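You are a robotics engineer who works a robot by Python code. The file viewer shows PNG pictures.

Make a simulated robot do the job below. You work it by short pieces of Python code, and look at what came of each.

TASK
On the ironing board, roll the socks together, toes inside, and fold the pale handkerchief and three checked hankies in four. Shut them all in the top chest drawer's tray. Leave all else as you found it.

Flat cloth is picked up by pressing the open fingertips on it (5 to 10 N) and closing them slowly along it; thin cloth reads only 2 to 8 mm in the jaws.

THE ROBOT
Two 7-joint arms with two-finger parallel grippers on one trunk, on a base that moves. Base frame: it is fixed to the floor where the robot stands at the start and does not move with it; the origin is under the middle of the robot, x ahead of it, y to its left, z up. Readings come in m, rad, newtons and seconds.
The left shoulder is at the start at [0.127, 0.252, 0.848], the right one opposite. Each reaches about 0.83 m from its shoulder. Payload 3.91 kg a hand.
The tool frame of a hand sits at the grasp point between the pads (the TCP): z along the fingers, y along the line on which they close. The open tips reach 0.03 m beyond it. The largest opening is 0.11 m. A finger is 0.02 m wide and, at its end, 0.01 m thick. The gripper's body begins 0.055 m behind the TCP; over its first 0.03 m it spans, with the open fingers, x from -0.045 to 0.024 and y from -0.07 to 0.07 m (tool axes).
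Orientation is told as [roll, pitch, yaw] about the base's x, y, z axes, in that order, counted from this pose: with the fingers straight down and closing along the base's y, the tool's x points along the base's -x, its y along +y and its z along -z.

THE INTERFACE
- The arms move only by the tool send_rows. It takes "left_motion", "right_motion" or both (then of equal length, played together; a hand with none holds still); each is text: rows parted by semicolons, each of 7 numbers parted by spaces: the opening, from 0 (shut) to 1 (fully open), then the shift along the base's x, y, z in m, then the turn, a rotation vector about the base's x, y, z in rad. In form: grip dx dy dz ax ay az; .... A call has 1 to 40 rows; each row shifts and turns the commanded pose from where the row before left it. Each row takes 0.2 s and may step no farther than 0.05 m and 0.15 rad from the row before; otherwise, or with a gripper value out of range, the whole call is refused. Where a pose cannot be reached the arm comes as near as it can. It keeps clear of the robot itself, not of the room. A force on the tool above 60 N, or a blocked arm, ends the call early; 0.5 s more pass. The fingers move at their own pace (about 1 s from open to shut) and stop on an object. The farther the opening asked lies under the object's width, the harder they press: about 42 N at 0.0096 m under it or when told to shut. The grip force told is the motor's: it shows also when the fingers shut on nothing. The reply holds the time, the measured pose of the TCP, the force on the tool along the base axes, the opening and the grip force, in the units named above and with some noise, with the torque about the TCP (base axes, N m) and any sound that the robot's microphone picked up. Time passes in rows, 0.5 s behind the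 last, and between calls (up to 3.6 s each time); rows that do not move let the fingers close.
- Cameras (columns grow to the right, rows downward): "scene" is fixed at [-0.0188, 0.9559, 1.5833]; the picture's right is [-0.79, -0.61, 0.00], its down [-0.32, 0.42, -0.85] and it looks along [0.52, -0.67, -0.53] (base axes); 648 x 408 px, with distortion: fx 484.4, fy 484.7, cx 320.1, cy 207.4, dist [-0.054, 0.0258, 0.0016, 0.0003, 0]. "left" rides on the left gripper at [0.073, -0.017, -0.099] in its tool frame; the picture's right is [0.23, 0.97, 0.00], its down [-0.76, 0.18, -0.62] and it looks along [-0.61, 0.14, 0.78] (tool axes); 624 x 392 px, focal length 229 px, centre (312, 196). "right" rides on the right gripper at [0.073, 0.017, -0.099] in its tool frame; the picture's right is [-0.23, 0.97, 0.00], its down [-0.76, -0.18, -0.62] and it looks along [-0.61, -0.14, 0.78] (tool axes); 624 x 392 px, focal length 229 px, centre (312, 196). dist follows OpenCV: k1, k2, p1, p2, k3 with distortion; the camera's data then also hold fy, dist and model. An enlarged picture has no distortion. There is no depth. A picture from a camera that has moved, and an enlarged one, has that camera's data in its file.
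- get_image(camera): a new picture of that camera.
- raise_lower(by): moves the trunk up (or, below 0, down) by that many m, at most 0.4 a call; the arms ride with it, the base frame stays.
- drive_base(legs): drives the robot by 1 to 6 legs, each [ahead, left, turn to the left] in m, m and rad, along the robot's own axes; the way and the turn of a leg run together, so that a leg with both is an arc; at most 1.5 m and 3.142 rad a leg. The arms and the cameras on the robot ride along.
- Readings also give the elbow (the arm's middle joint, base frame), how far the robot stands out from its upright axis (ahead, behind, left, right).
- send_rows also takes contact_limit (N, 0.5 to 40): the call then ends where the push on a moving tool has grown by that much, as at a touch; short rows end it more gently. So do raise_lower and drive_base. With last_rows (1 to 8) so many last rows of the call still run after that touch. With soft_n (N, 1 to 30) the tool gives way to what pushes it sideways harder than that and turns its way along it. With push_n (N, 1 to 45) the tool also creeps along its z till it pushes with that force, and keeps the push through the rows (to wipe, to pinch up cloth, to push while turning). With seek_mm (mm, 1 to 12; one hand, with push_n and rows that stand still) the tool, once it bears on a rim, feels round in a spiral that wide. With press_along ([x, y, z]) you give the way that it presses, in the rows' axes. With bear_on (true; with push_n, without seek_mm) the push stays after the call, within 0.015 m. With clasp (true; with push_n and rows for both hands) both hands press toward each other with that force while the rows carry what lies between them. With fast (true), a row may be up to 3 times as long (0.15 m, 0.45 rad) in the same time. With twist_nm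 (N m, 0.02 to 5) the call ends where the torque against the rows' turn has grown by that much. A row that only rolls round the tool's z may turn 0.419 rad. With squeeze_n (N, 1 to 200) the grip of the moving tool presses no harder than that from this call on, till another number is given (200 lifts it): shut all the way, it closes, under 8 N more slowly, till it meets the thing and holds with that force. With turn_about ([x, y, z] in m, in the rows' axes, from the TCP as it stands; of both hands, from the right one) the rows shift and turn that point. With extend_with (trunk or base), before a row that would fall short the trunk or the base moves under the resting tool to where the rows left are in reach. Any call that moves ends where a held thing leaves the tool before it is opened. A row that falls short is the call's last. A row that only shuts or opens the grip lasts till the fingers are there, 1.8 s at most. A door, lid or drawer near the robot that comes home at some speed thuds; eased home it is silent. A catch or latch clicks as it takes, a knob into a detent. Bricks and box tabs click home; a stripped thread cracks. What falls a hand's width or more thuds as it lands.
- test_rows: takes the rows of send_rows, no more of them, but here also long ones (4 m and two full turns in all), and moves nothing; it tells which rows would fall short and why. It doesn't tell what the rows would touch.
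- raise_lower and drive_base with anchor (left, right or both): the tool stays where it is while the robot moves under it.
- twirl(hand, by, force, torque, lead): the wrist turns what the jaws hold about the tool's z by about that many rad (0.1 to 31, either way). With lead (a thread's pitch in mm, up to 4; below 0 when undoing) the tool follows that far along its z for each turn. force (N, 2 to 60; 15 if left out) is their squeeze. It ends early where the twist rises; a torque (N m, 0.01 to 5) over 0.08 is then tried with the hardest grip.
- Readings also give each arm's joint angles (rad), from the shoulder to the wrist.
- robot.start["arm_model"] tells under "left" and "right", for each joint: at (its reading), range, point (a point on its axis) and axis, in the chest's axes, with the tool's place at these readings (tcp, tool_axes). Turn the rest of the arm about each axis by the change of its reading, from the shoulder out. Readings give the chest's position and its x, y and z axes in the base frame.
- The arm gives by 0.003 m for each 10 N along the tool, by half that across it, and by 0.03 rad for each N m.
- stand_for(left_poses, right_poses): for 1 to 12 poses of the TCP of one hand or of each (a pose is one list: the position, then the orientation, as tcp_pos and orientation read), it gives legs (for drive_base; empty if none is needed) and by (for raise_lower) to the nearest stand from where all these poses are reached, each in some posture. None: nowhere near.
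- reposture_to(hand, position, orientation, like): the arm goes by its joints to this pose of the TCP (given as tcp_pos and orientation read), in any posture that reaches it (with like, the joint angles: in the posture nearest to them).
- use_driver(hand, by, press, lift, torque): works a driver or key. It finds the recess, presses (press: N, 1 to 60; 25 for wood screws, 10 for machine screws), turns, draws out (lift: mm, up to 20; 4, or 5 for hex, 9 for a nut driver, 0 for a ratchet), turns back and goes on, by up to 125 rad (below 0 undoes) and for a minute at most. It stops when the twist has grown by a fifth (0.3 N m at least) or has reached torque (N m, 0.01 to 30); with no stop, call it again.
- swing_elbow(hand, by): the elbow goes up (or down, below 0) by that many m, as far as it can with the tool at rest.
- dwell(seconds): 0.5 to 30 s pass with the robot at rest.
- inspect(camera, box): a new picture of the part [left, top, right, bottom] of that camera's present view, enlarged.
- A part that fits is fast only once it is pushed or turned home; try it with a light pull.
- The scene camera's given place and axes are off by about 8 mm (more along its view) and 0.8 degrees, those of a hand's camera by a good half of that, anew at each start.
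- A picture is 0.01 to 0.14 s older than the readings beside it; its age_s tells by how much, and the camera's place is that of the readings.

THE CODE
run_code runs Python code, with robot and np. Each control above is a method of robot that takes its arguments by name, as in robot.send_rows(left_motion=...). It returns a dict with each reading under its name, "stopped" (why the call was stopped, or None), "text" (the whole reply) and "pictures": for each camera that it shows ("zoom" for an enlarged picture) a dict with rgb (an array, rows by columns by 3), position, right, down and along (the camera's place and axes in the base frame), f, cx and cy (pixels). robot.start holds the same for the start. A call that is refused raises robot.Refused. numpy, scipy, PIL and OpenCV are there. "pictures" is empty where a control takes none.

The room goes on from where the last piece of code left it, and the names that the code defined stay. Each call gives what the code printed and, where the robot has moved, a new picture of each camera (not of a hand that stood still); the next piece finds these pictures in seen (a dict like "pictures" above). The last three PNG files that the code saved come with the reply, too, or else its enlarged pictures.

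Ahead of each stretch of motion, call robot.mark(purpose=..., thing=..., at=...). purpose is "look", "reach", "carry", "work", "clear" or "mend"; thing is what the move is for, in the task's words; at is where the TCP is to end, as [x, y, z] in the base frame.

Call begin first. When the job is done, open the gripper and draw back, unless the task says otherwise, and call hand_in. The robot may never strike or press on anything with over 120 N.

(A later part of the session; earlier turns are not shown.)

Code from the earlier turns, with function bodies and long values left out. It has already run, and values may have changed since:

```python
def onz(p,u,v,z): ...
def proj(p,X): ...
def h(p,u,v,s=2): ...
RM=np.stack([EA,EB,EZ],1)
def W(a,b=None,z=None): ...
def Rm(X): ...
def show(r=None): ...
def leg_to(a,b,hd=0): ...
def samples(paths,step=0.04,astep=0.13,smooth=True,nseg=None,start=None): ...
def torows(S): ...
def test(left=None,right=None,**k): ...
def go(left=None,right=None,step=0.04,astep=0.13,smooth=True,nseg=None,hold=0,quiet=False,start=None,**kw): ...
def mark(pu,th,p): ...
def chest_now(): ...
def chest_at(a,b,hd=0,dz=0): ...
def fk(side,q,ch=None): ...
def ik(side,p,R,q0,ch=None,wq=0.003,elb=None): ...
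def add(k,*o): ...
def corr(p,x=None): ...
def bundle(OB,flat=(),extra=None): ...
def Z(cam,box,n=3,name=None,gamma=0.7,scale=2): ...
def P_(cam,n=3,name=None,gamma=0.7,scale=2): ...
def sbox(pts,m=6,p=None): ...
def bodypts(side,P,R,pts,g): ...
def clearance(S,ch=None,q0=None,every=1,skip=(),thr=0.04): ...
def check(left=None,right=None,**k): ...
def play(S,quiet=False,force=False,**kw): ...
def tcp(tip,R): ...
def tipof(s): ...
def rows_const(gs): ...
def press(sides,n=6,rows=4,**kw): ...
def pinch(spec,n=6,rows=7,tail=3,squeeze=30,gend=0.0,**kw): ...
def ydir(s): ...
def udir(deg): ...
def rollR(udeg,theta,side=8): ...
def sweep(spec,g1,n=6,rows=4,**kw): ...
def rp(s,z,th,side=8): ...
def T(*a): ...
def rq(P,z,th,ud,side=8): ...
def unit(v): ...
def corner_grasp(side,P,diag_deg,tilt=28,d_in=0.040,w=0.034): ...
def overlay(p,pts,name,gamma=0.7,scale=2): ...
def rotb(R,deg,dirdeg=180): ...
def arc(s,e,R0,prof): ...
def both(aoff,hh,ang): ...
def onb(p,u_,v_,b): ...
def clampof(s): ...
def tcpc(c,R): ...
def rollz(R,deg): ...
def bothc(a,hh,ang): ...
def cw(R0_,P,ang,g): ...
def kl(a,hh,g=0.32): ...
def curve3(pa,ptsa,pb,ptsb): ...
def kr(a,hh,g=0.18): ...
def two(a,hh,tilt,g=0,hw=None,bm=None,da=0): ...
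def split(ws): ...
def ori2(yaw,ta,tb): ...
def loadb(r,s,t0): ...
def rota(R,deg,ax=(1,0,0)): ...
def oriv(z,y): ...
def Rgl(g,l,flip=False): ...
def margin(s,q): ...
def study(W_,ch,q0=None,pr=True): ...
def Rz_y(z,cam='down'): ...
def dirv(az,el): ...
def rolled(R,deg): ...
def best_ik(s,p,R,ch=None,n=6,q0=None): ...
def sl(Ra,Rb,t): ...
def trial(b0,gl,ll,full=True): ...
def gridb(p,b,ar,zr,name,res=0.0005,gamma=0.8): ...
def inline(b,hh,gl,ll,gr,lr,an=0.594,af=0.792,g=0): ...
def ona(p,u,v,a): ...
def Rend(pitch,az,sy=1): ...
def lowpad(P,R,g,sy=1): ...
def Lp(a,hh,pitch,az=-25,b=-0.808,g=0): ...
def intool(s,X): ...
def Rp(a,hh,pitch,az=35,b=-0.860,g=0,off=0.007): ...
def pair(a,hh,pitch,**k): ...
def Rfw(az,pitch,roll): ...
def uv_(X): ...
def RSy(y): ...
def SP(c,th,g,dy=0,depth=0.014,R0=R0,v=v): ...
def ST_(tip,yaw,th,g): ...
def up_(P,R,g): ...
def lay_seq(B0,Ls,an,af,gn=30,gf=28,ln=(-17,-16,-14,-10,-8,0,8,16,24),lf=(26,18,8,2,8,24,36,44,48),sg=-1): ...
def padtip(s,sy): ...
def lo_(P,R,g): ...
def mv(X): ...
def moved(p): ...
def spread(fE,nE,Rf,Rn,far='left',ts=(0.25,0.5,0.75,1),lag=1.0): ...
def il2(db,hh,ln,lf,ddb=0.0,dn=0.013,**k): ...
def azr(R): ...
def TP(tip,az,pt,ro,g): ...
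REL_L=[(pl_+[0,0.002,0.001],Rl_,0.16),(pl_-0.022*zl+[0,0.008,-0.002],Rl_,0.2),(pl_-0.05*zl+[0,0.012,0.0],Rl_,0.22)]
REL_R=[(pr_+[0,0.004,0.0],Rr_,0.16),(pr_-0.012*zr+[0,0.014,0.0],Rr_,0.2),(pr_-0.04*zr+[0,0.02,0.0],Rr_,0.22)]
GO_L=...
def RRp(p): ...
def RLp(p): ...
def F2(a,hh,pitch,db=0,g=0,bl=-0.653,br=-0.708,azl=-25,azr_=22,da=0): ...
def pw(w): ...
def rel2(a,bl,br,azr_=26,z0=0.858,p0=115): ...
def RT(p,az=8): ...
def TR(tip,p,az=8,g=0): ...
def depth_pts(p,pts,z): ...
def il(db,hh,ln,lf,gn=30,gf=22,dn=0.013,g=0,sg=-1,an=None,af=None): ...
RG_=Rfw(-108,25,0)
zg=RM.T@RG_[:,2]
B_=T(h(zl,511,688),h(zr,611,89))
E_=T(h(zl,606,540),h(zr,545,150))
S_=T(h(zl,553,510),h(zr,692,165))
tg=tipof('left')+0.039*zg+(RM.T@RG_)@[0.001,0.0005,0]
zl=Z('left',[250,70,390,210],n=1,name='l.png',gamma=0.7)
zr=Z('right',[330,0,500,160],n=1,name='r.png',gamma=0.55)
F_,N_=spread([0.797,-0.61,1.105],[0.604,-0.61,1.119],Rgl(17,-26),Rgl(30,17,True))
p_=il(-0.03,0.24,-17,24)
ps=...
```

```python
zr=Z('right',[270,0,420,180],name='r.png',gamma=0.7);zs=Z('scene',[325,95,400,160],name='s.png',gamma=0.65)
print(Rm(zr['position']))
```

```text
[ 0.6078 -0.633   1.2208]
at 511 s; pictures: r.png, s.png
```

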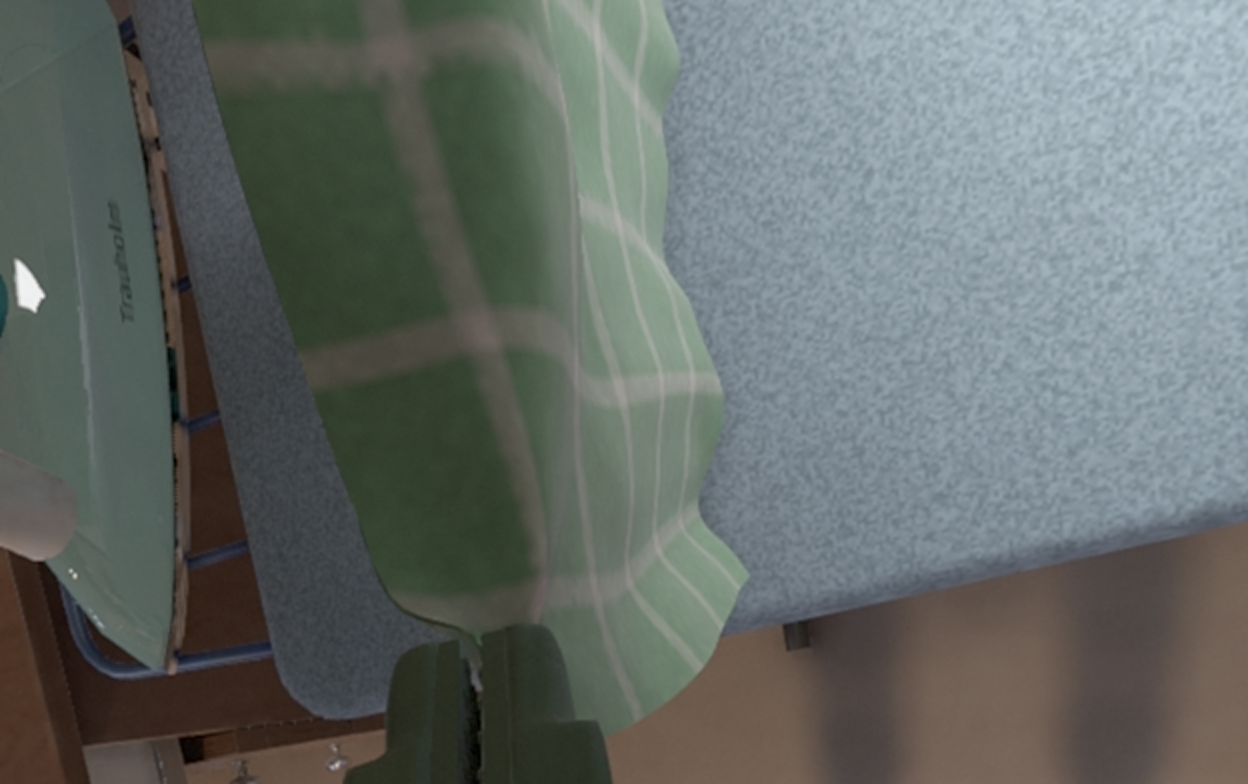

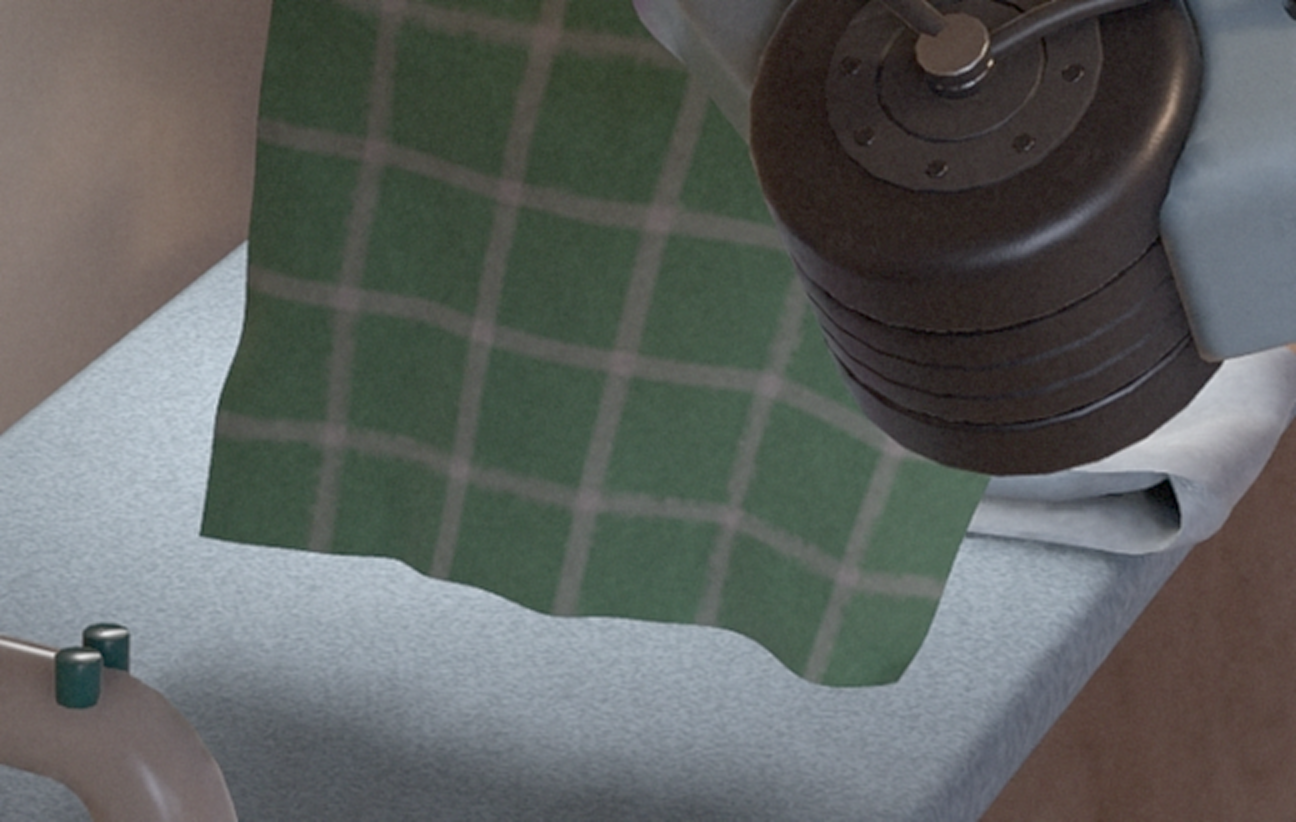

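```python
for nm,a_,b_ in (('near corner',(748,577),(898,682)),('s1',(700,512),(815,683)),('s2',(721,385),(707,622)),('s3',(667,268),(565,615)),('s4',(662,130),(440,577)),('side1',(720,635),(937,587))):
    print(nm,T(h(zr,*a_),h(zs,*b_)))
print('far corner at b=-0.58',onb(zs,201/2,535/2,-0.58),onb(zs,201/2,535/2,-0.60))
print('top edge',T(h(zr,210,65),h(ps,610,320))) 
```

```text
near corner (array([ 0.6394, -0.5848,  0.8581]), [0.0041, 0.0041])
s1 (array([ 0.6625, -0.5732,  0.8582]), [0.0019, 0.0019])
s2 (array([ 0.6998, -0.5875,  0.8635]), [0.0025, 0.0025])
s3 (array([ 0.7399, -0.5767,  0.8624]), [0.0016, 0.0016])
s4 (array([ 0.7804, -0.5824,  0.8636]), [0.0023, 0.0023])
side1 (array([ 0.6246, -0.577 ,  0.8927]), [0.0076, 0.0076])
far corner at b=-0.58 [ 0.8572 -0.58    0.8644] [ 0.8659 -0.6     0.855 ]
top edge (array([ 0.7024, -0.5503,  1.0711]), [0.0105, 0.0105])
at 511 s; pictures: none, as the robot has not moved
```

```python
AN,AF=0.597,0.811
P1=[il(-0.032,0.222,-17,22,dn=0.016),il(-0.012,0.203,-17,18,dn=0.016),il(0.02,0.192,-17,14,dn=0.016),il(0.05,0.180,-17,10,dn=0.016)]
if check(left=[p[0] for p in P1],right=[p[1] for p in P1]):
    r=go(left=[p[0] for p in P1],right=[p[1] for p in P1],step=0.014,astep=0.08,hold=1)
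    pr=P_('right',n=2,name='r.png');zs=Z('scene',[325,95,415,170],n=2,name='s.png',gamma=0.65);pl=P_('left',n=2,name='l.png')
```

```text
TEST 4 rows: every row is in reach
left ik err 0.0000 q [ 1.41  0.27 -0.98  1.4   0.83 -1.6   1.05] elb [ 0.56 -0.38  1.12]
right ik err 0.0000 q [ 1.72  0.32 -1.55  2.14  0.94 -1.4  -1.34] elb [ 0.49 -1.02  1.21]
hands (0.064, 'fore', 'body', 4)
near: {('left', 'shelf'): (0.038, 'body', 0)}
t 514.2 stopped None
l [ 0.7997 -0.6503  1.0451] z [ 0.38 -0.16 -0.91] y [-0.    0.98 -0.17] F [-0.4  1.4  0.2] w 0.0019 g 42.4 q [ 1.4   0.26 -0.97  1.41  0.81 -1.6   1.05] elb [ 0.56 -0.38  1.12]
r [ 0.5821 -0.6623  1.0577] z [ 0.5   0.25 -0.83] y [ 0.   -0.96 -0.29] F [ 0.4 -0.1  0.8] w 0.0013 g 42.0 q [ 1.72  0.32 -1.55  2.14  0.93 -1.4  -1.34] elb [ 0.49 -1.02  1.21]
base [ 0.1911 -0.6456] -7.8 chest [ 0.1961 -0.6467  1.2386] bow 13.7 out [0.62, 0.28, 0.39, 0.39] travel [-0.487, 0.028]
NOTE: ["left joints allow a turn about the tool's z of: [4.189, -2.618]", "right joints allow a turn about the tool's z of: [5.061, -2.618]"]
at 514 s; pictures: scene, right, left, r.png, s.png, l.png
```

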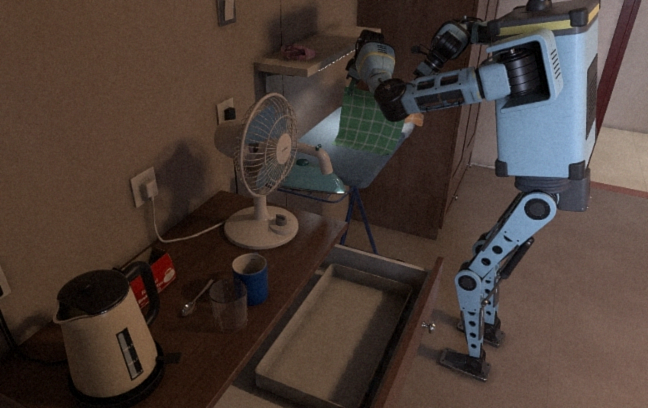

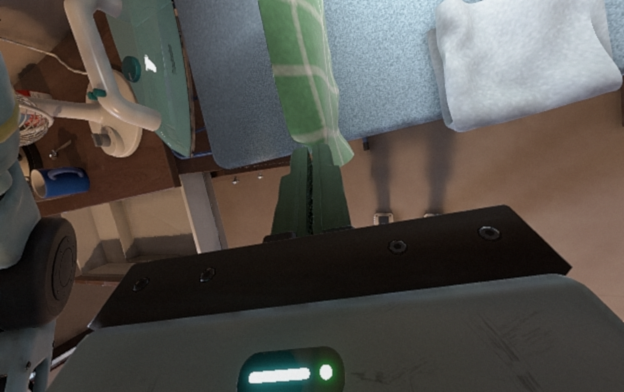

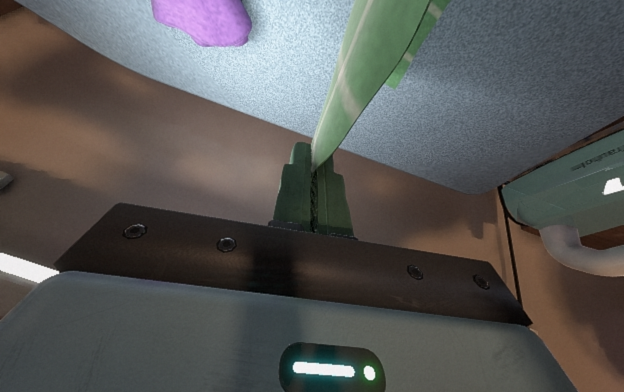

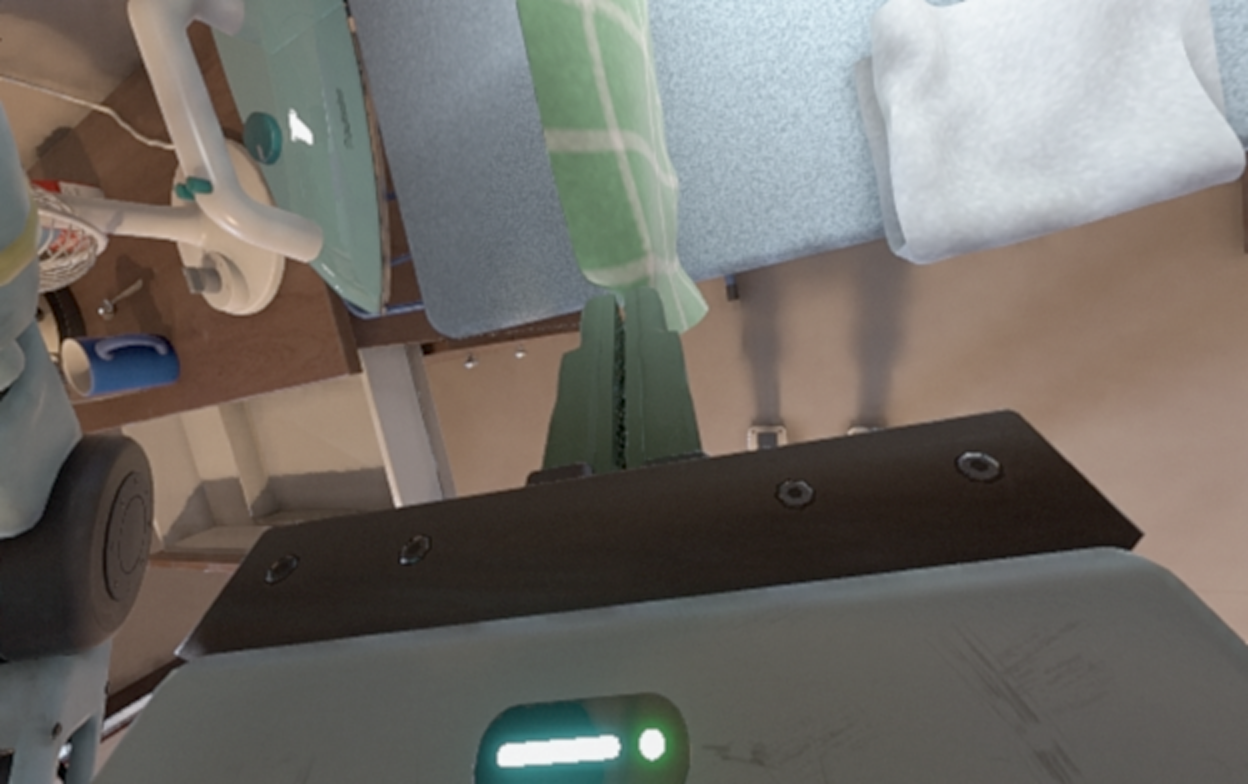

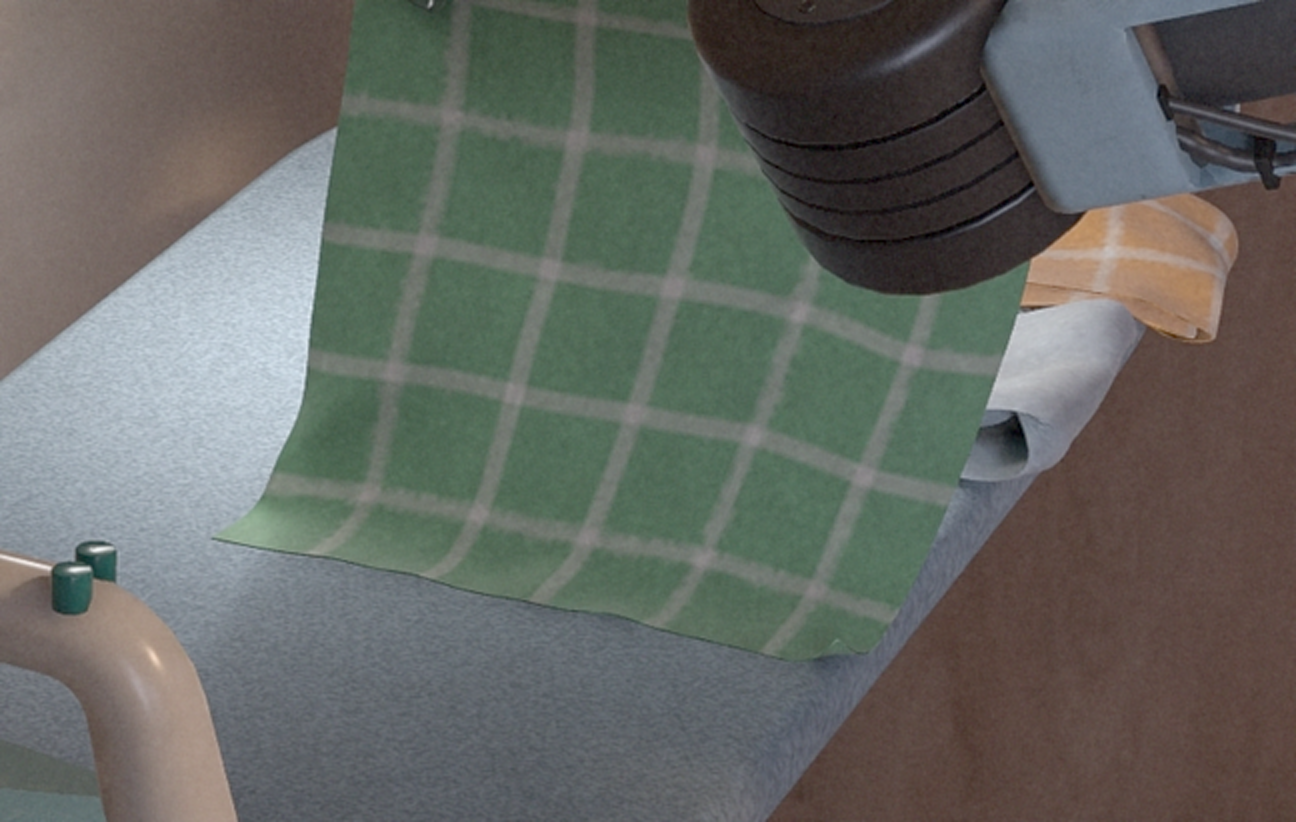

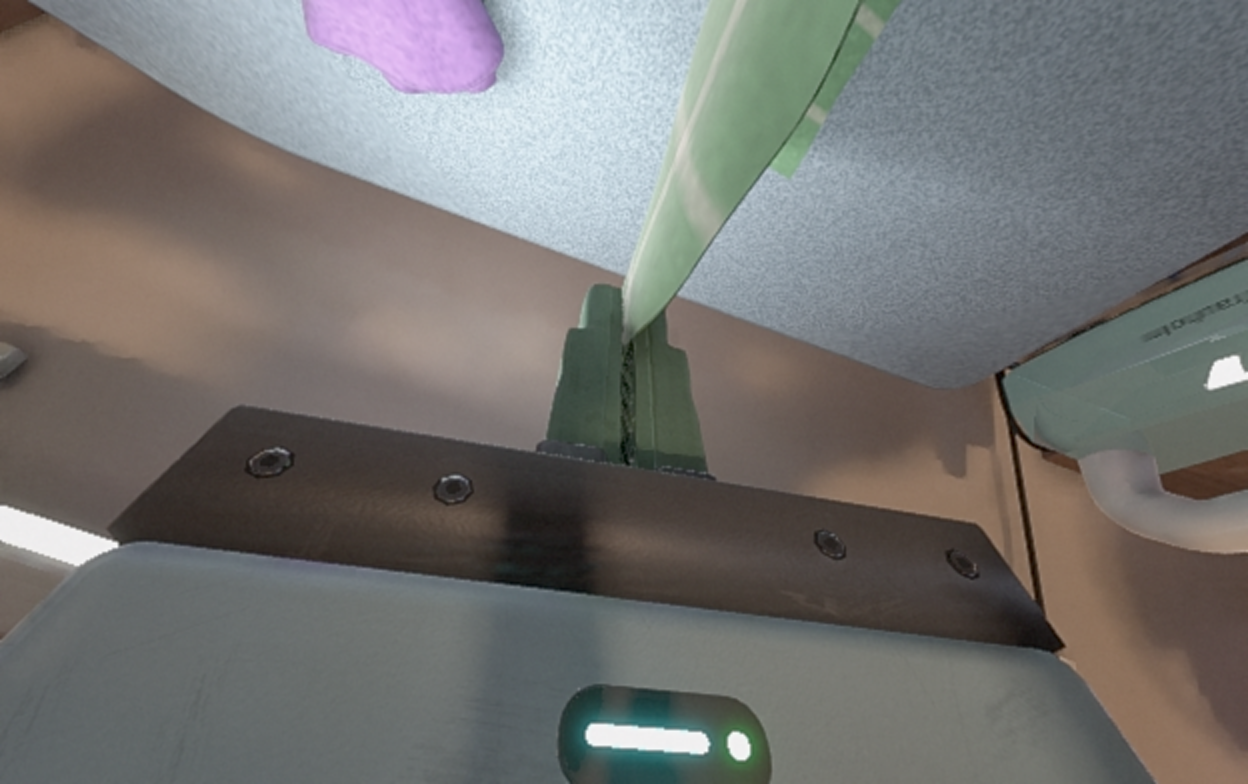

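```python
for u,v in ((213,539),(430,578),(655,626),(765,655),(800,660),(868,652)): print((u,v),Rm(onz(zs,u/2,v/2,0.834)))
z2=Z('scene',[378,140,402,162],name='s.png',gamma=0.6)
```

```text
(213, 539) [ 0.8487 -0.5917  0.834 ]
(430, 578) [ 0.7697 -0.5943  0.834 ]
(655, 626) [ 0.6882 -0.5914  0.834 ]
(765, 655) [ 0.648  -0.5859  0.834 ]
(800, 660) [ 0.6364 -0.5873  0.834 ]
(868, 652) [ 0.6181 -0.6029  0.834 ]
at 514 s; pictures: s.png
```

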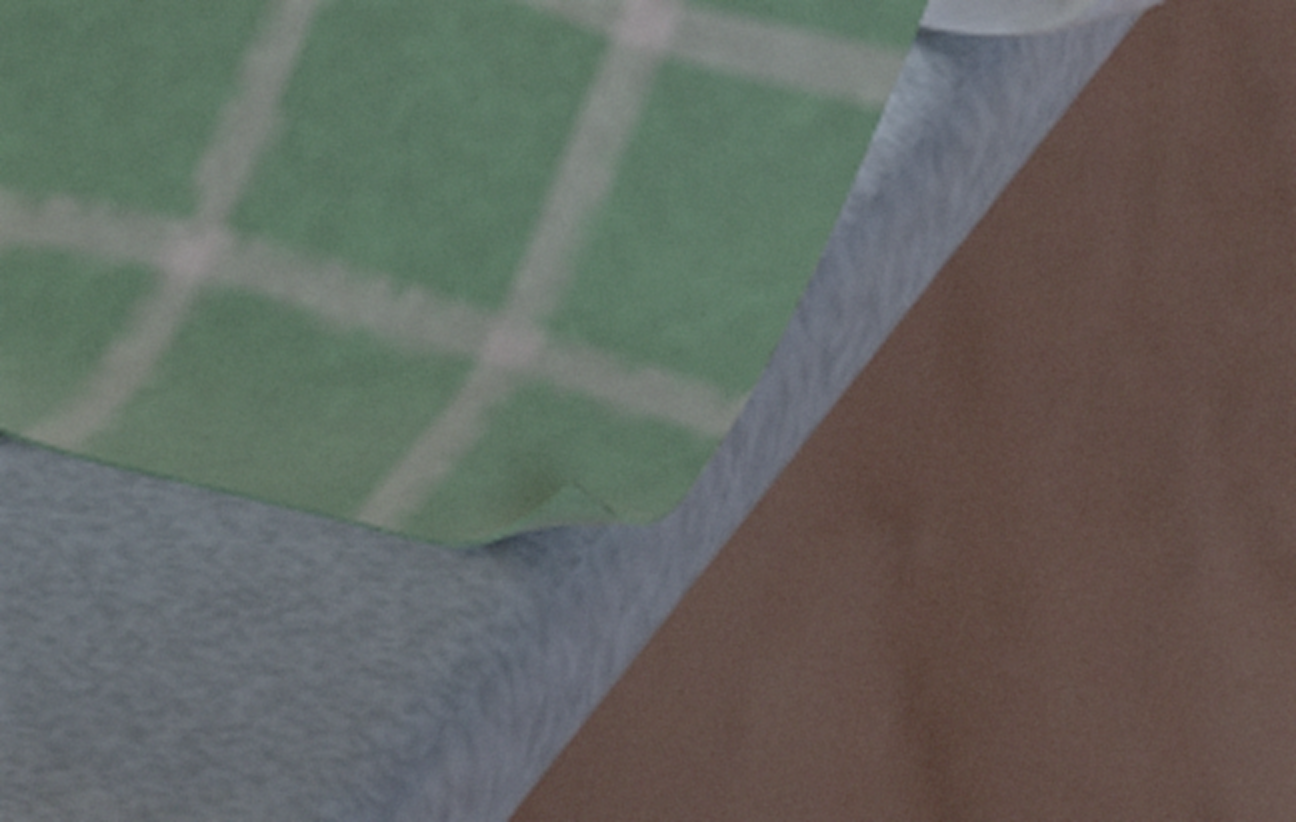

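```python
P2=[il(0.072,0.172,-17,9,dn=0.016,an=0.582,af=0.796),il(0.095,0.156,-15,8,dn=0.016,an=0.575,af=0.789),il(0.113,0.140,-14,8,dn=0.016,an=0.578,af=0.792)]
if check(left=[p[0] for p in P2],right=[p[1] for p in P2]):
    r=go(left=[p[0] for p in P2],right=[p[1] for p in P2],step=0.014,astep=0.08,hold=1)
    pr=P_('right',n=2,name='r.png');zs=Z('scene',[325,95,415,170],n=2,name='s.png',gamma=0.65);pl=P_('left',n=2,name='l.png')
```

```text
TEST 3 rows: every row is in reach
left ik err 0.0000 q [ 1.38  0.11 -1.06  1.3   0.73 -1.56  1.11] elb [ 0.56 -0.43  1.11]
right ik err 0.0000 q [ 1.67  0.5  -1.64  2.28  0.84 -1.38 -1.36] elb [ 0.46 -1.07  1.19]
hands (0.063, 'fore', 'body', 0)
near: {}
t 516.7 stopped None
l [ 0.7811 -0.714   1.0038] z [ 0.37 -0.13 -0.92] y [-0.    0.99 -0.14] F [-0.7  1.5  0.2] w 0.0019 g 41.8 q [ 1.39  0.11 -1.06  1.29  0.74 -1.55  1.12] elb [ 0.56 -0.43  1.11]
r [ 0.563  -0.7242  1.0179] z [ 0.5   0.2  -0.84] y [-0.   -0.97 -0.24] F [-0.2 -0.3  1. ] w 0.0013 g 42.2 q [ 1.68  0.5  -1.65  2.28  0.84 -1.38 -1.35] elb [ 0.46 -1.07  1.19]
base [ 0.1911 -0.6456] -7.8 chest [ 0.1962 -0.6467  1.2384] bow 13.7 out [0.62, 0.28, 0.34, 0.45] travel [-0.487, 0.028]
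NOTE: ["left joints allow a turn about the tool's z of: [4.363, -2.269]", "right joints allow a turn about the tool's z of: [5.236, -2.793]"]
at 517 s; pictures: scene, right, left, r.png, s.png, l.png
```

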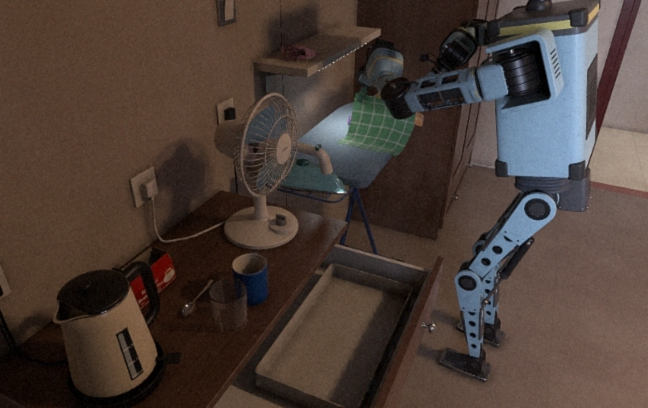

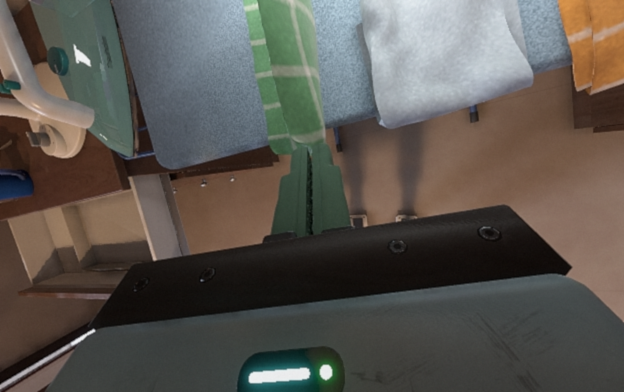

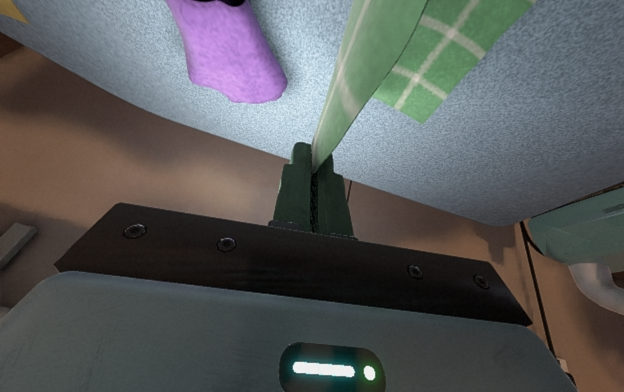

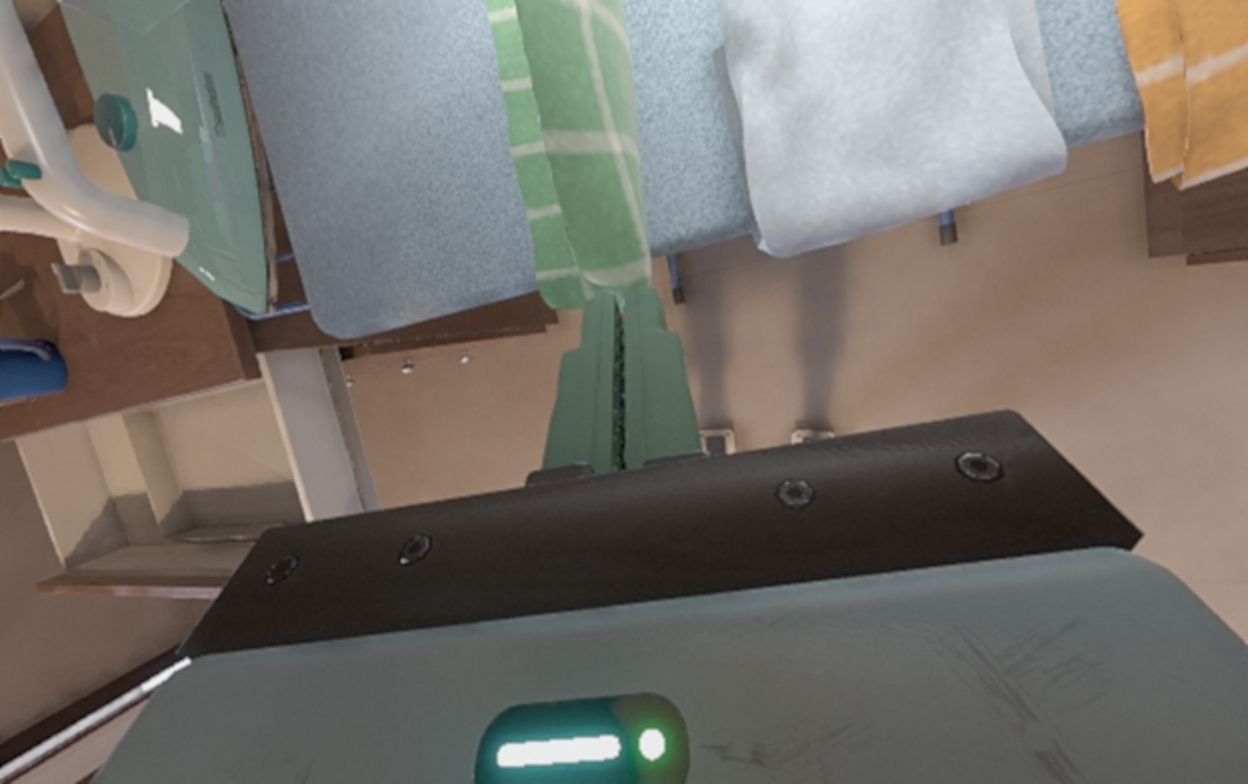

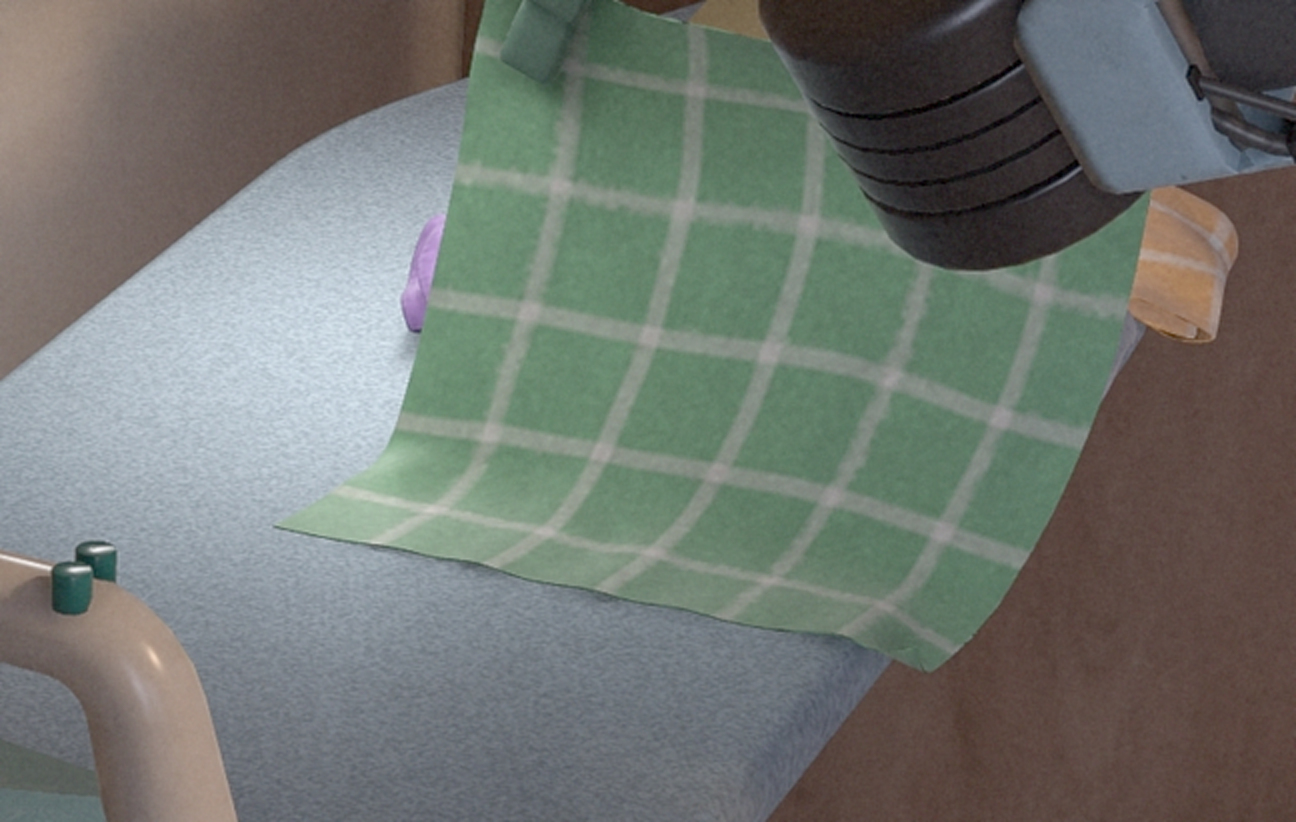

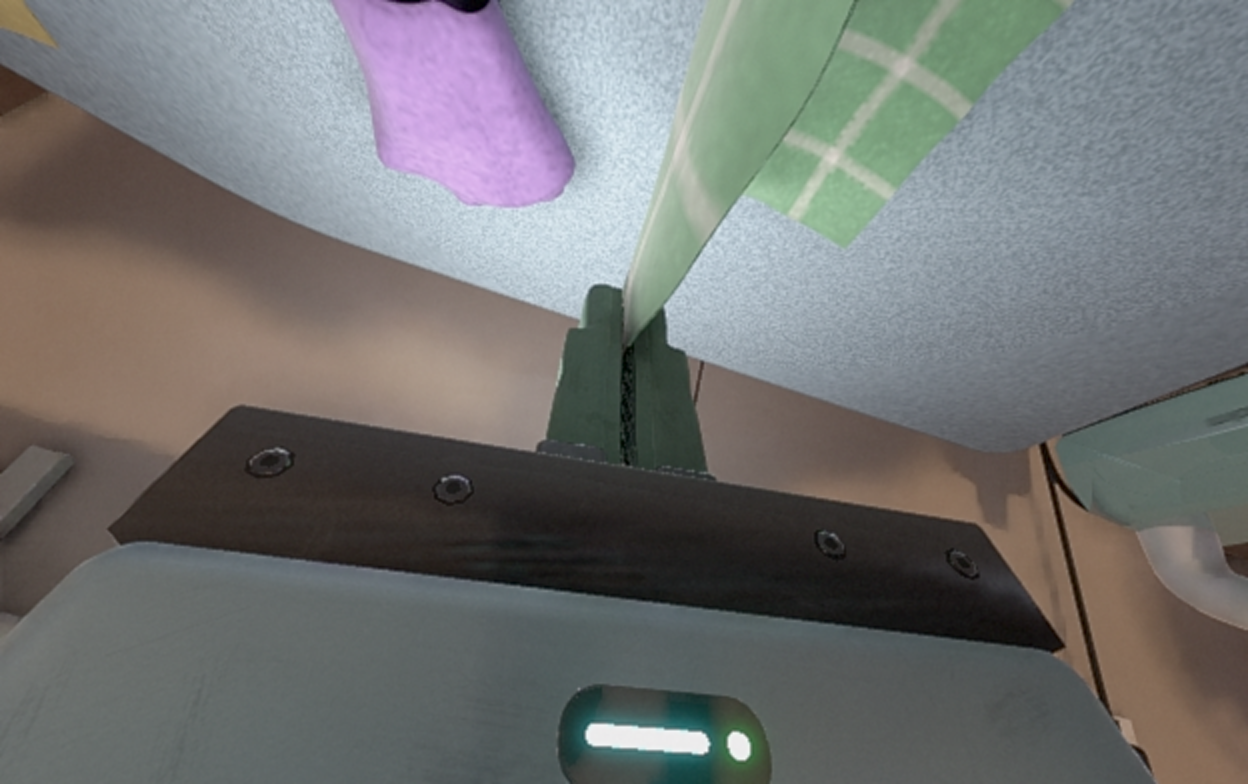

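```python
for u,v in ((274,527),(372,545),(495,568),(600,591),(722,620),(840,634),(335,490)): print((u,v),Rm(onz(zs,u/2,v/2,0.834)))
print('left cam far corner',Rm(onz(pl,849/2,247/2,0.834)),Rm(onz(pl,750/2,195/2,0.836)),Rm(onz(pl,1070/2,5/2,0.834)))
print('right cam',[Rm(onz(pr,u/2,v/2,0.834)) for u,v in ((490,15),(512,150),(537,277))],T(h(pr,548,307),h(zs,932,671)))
```

```text
(274, 527) [ 0.8338 -0.6101  0.834 ]
(372, 545) [ 0.7976 -0.6109  0.834 ]
(495, 568) [ 0.7528 -0.6115  0.834 ]
(600, 591) [ 0.7142 -0.6095  0.834 ]
(722, 620) [ 0.6696 -0.6056  0.834 ]
(840, 634) [ 0.6307 -0.6122  0.834 ]
(335, 490) [ 0.8269 -0.6484  0.834 ]
left cam far corner [ 0.8367 -0.605   0.834 ] [ 0.826  -0.6721  0.836 ] [ 0.7172 -0.6006  0.834 ]
right cam [array([ 0.7916, -0.6156,  0.834 ]), array([ 0.7094, -0.6092,  0.834 ]), array([ 0.6242, -0.6059,  0.834 ])] (array([ 0.6002, -0.6074,  0.8299]), [0.0028, 0.0028])
at 517 s; pictures: none, as the robot has not moved
```

```python
P3=[il2(0.121,0.127,-12,9,-0.001,0.016,an=0.586,af=0.799),il2(0.115,0.108,-9,11,-0.001,0.014,an=0.595,af=0.808),il2(0.099,0.086,-4,18,-0.002,0.012,an=0.602,af=0.814),il2(0.074,0.063,5,30,-0.002,0.008,an=0.604,af=0.816),il2(0.048,0.041,16,40,-0.003,0.003,an=0.604,af=0.816),il2(0.029,0.022,27,46,-0.003,-0.002,an=0.604,af=0.816)]
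if check(left=[p[0] for p in P3],right=[p[1] for p in P3]):
    r=go(left=[p[0] for p in P3],right=[p[1] for p in P3],step=0.016,astep=0.09,hold=1)
    pr=P_('right',n=2,name='r.png');zs=Z('scene',[325,95,415,170],n=2,name='s.png',gamma=0.65);pl=P_('left',n=2,name='l.png')
```

```text
TEST 9 rows: every row is in reach
left ik err 0.0000 q [ 0.94  0.42 -0.77  1.31  1.14 -0.83  0.68] elb [ 0.48 -0.31  1.01]
right ik err 0.0000 q [ 1.54 -0.25 -1.97  1.47  0.85 -1.73 -1.55] elb [ 0.49 -0.83  1.14]
hands (0.062, 'fore', 'cam', 10)
near: {('left', 'board'): (0.025, 'body', 9)}
t 520.2 stopped None
l [ 0.8049 -0.6143  0.8791] z [ 0.38 -0.66 -0.65] y [ 0.    0.7  -0.71] F [-0.9  1.5  0.4] w 0.0019 g 41.7 q [ 0.94  0.43 -0.79  1.32  1.13 -0.82  0.7 ] elb [ 0.48 -0.31  1.01]
r [ 0.5886 -0.62    0.8809] z [ 0.5  -0.39 -0.77] y [-0.   -0.89  0.45] F [ 0.3 -0.2  1. ] w 0.0013 g 41.5 q [ 1.54 -0.25 -1.97  1.47  0.85 -1.73 -1.54] elb [ 0.5  -0.83  1.14]
base [ 0.1911 -0.6456] -7.8 chest [ 0.1964 -0.6475  1.2381] bow 13.8 out [0.63, 0.28, 0.45, 0.32] travel [-0.487, 0.028]
NOTE: ["left joints allow a turn about the tool's z of: [3.84, -2.793]", "right joints allow a turn about the tool's z of: [3.84, -1.047]"]
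at 520 s; pictures: scene, right, left, r.png, s.png, l.png
```

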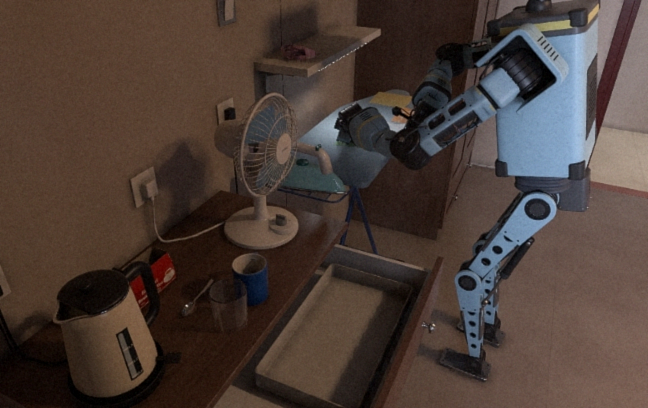

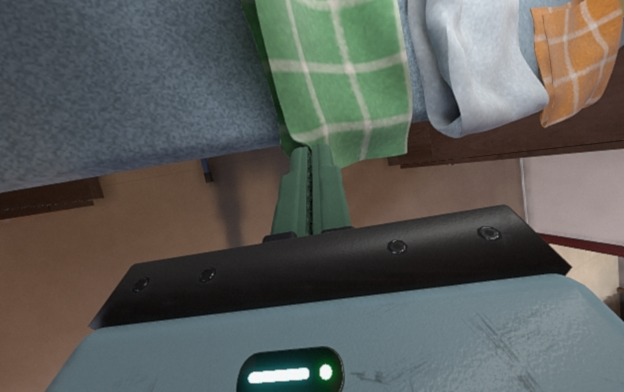

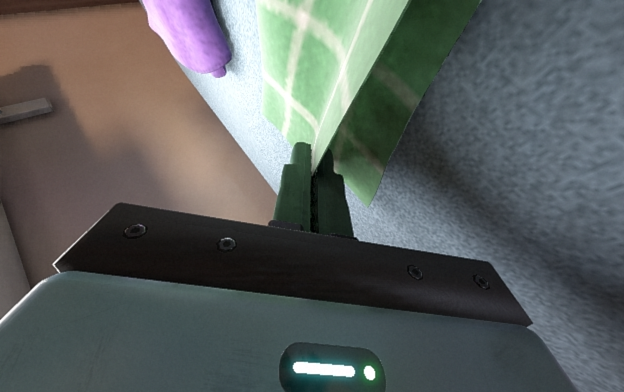

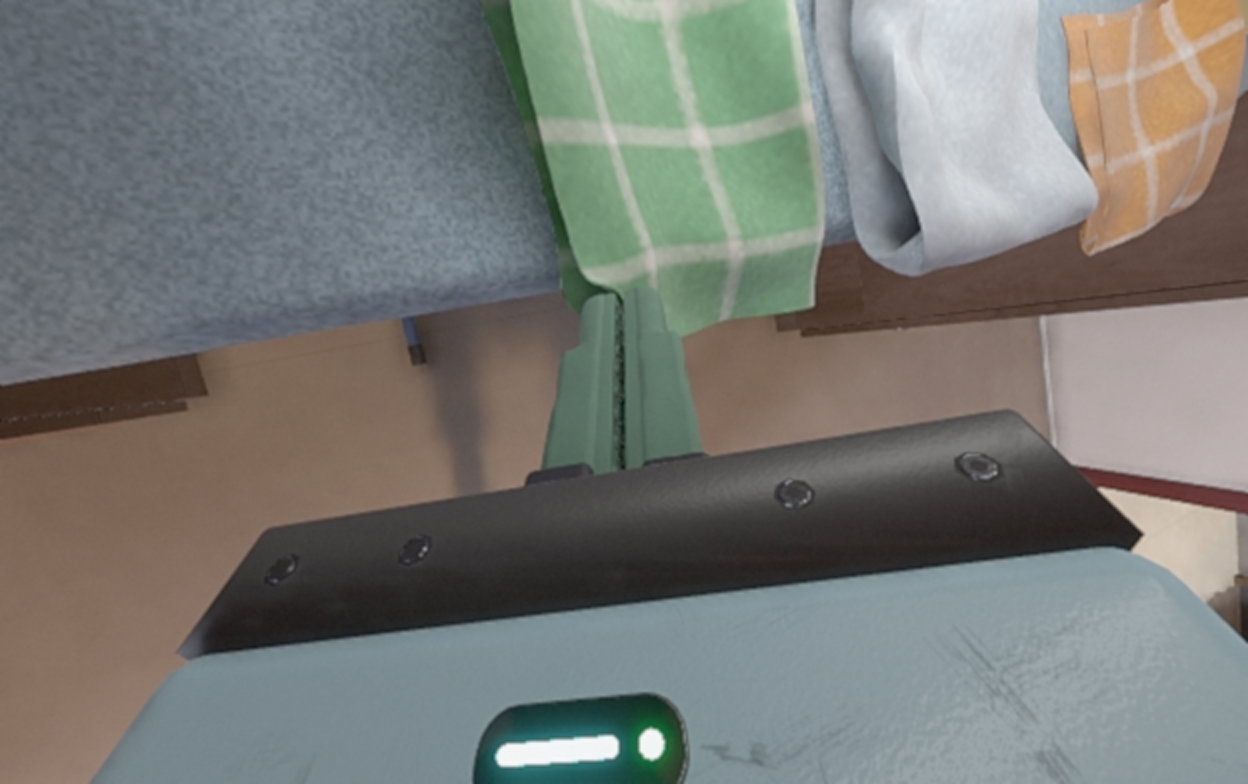

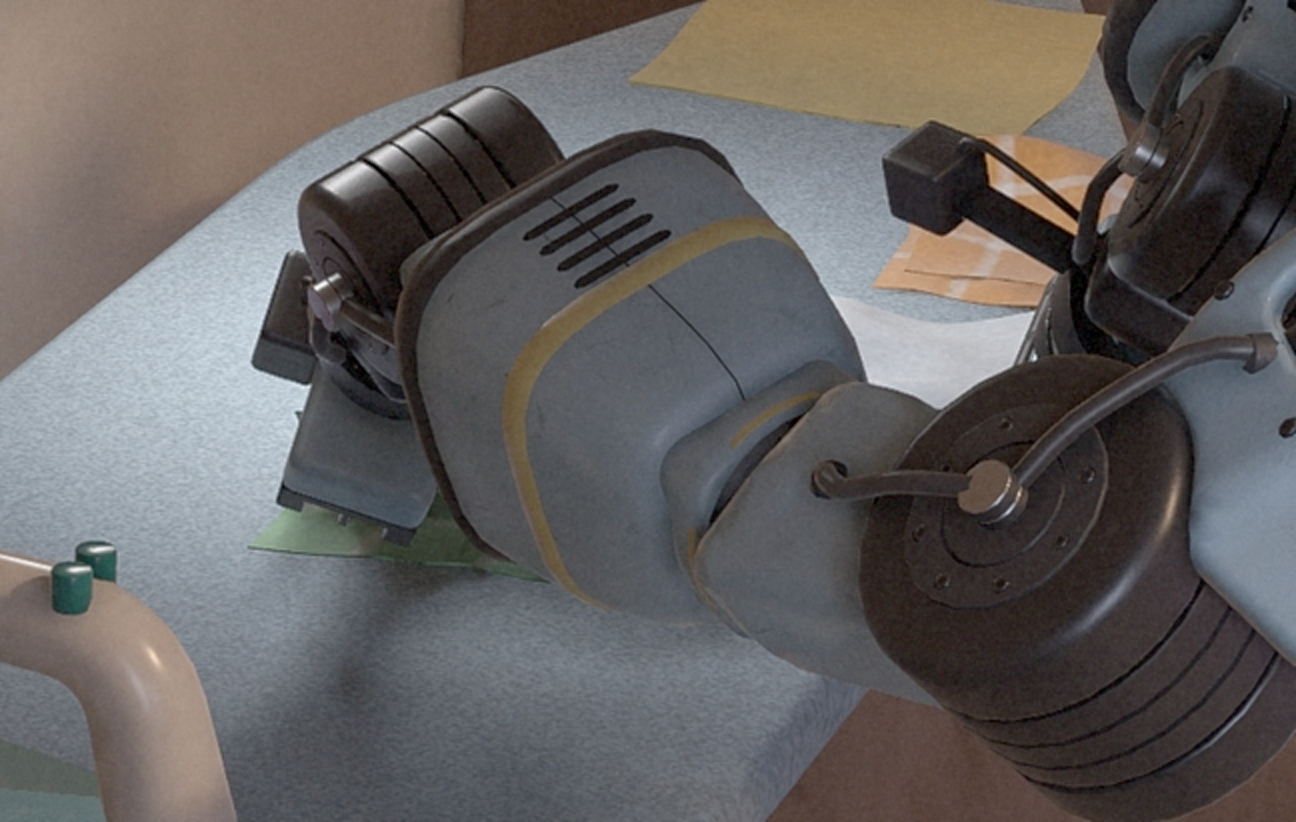

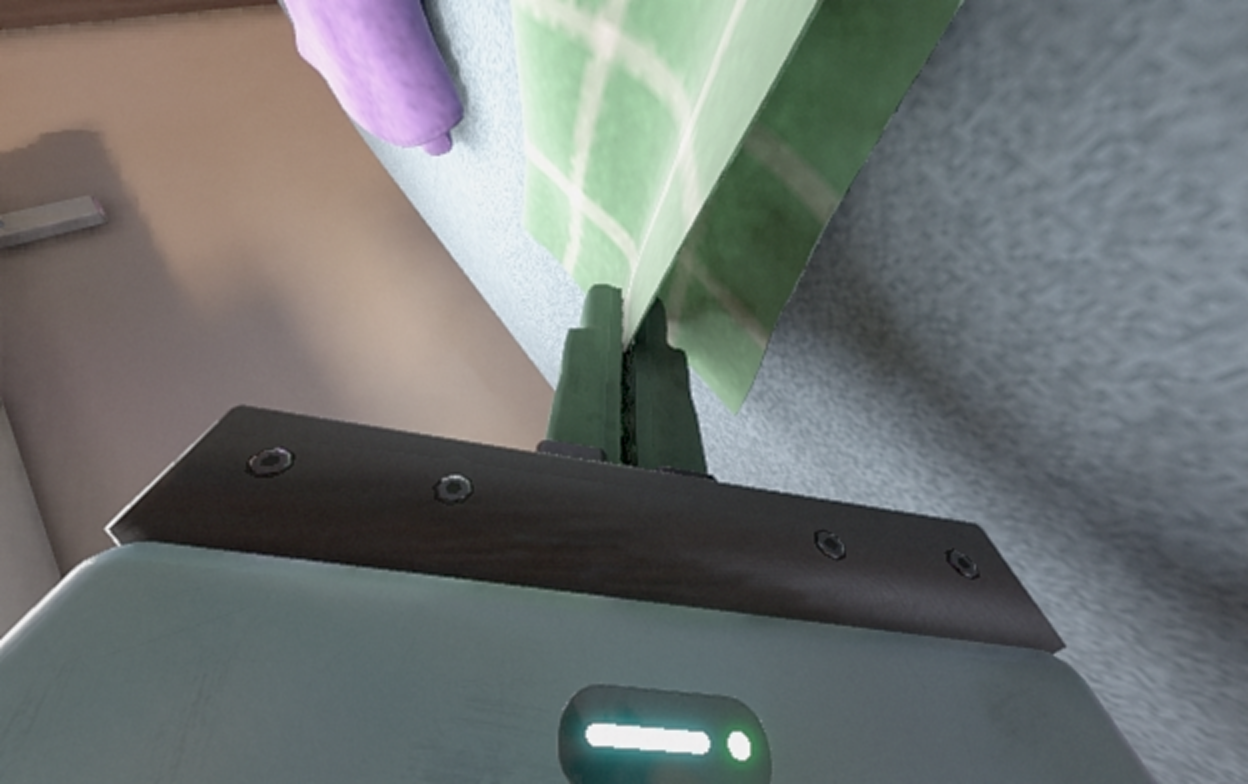

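```python
print('far corner',Rm(onz(zs,247/2,547/2,0.834)),Rm(onz(pl,737/2,414/2,0.834)),Rm(onz(pl,963/2,3/2,0.834)),Rm(onz(zs,530/2,578/2,0.834)))
print('right cam hem',[Rm(onz(pr,u/2,v/2,0.834)) for u,v in ((483,5),(530,150),(560,285))])
print('tube',Rm(onz(pl,527/2,228/2,0.85)),Rm(onz(pr,813/2,305/2,0.845)),Rm(onz(pr,795/2,5/2,0.845)))
print(tipof('left'),tipof('right'))
pw(REL_L);pw(REL_R);pw(GO_L)
```

```text
far corner [ 0.8356 -0.5907  0.834 ] [ 0.8398 -0.5906  0.834 ] [ 0.722 -0.611  0.834] [ 0.7392 -0.6091  0.834 ]
right cam hem [array([ 0.7108, -0.6179,  0.834 ]), array([ 0.6662, -0.6225,  0.834 ]), array([ 0.6211, -0.6225,  0.834 ])]
tube [ 0.8408 -0.7041  0.85  ] [ 0.5954 -0.7198  0.845 ] [ 0.7071 -0.7325  0.845 ]
[ 0.8164 -0.6341  0.8596] [ 0.6036 -0.6318  0.8577]
tip [ 0.828 -0.635  0.861] z [ 0.38 -0.66 -0.64] x [-0.93 -0.27 -0.27] g 0.16
tip [ 0.82  -0.614  0.872] z [ 0.38 -0.66 -0.64] x [-0.93 -0.27 -0.27] g 0.2
tip [ 0.809 -0.592  0.892] z [ 0.38 -0.66 -0.64] x [-0.93 -0.27 -0.27] g 0.22
tip [ 0.612 -0.636  0.858] z [ 0.51 -0.39 -0.77] x [-0.86 -0.23 -0.45] g 0.16
tip [ 0.606 -0.621  0.867] z [ 0.51 -0.39 -0.77] x [-0.86 -0.23 -0.45] g 0.2
tip [ 0.592 -0.604  0.889] z [ 0.51 -0.39 -0.77] x [-0.86 -0.23 -0.45] g 0.22
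tip [ 0.745 -0.575  0.925] z [ 0.56 -0.62 -0.54] x [-0.78 -0.19 -0.59] g 0.3
tip [ 0.66  -0.575  0.925] z [ 0.73 -0.57 -0.37] x [-0.24  0.3  -0.92] g 0.35
tip [ 0.585 -0.6    0.885] z [ 0.86 -0.5  -0.1 ] x [ 0.36  0.74 -0.57] g 0.4
tip [ 0.57  -0.633  0.824] z [ 0.89 -0.42  0.19] x [0.41 0.91 0.09] g 0.45
at 520 s; pictures: none, as the robot has not moved
```

```python
pf_=il(0.012,0.021,27,47,af=0.816)[0];pn_=il(0.034,0.022,27,46,dn=-0.003,an=0.605)[1]
r=go(left=[pf_],right=[pn_],step=0.008,hold=1)
pr=P_('right',n=2,name='r.png');zs=Z('scene',[325,95,415,170],n=2,name='s.png',gamma=0.65);pl=P_('left',n=2,name='l.png')
```

```text
t 521.3 stopped None
l [ 0.8049 -0.5964  0.877 ] z [ 0.37 -0.68 -0.63] y [ 0.    0.68 -0.74] F [-0.9  1.3  0.4] w 0.0019 g 42.0 q [ 0.92  0.46 -0.76  1.31  1.22 -0.82  0.63] elb [ 0.47 -0.3   1.01]
r [ 0.5911 -0.6269  0.8782] z [ 0.5  -0.39 -0.77] y [-0.   -0.89  0.45] F [0.5 0.3 1.1] w 0.0013 g 41.7 q [ 1.54 -0.22 -1.97  1.48  0.84 -1.72 -1.54] elb [ 0.5  -0.84  1.14]
base [ 0.1911 -0.6456] -7.8 chest [ 0.1965 -0.6471  1.2381] bow 13.8 out [0.63, 0.28, 0.46, 0.32] travel [-0.487, 0.028]
NOTE: ["left joints allow a turn about the tool's z of: [3.665, -2.793]", "right joints allow a turn about the tool's z of: [4.014, -1.222]"]
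at 521 s; pictures: scene, right, left, r.png, s.png, l.png
```

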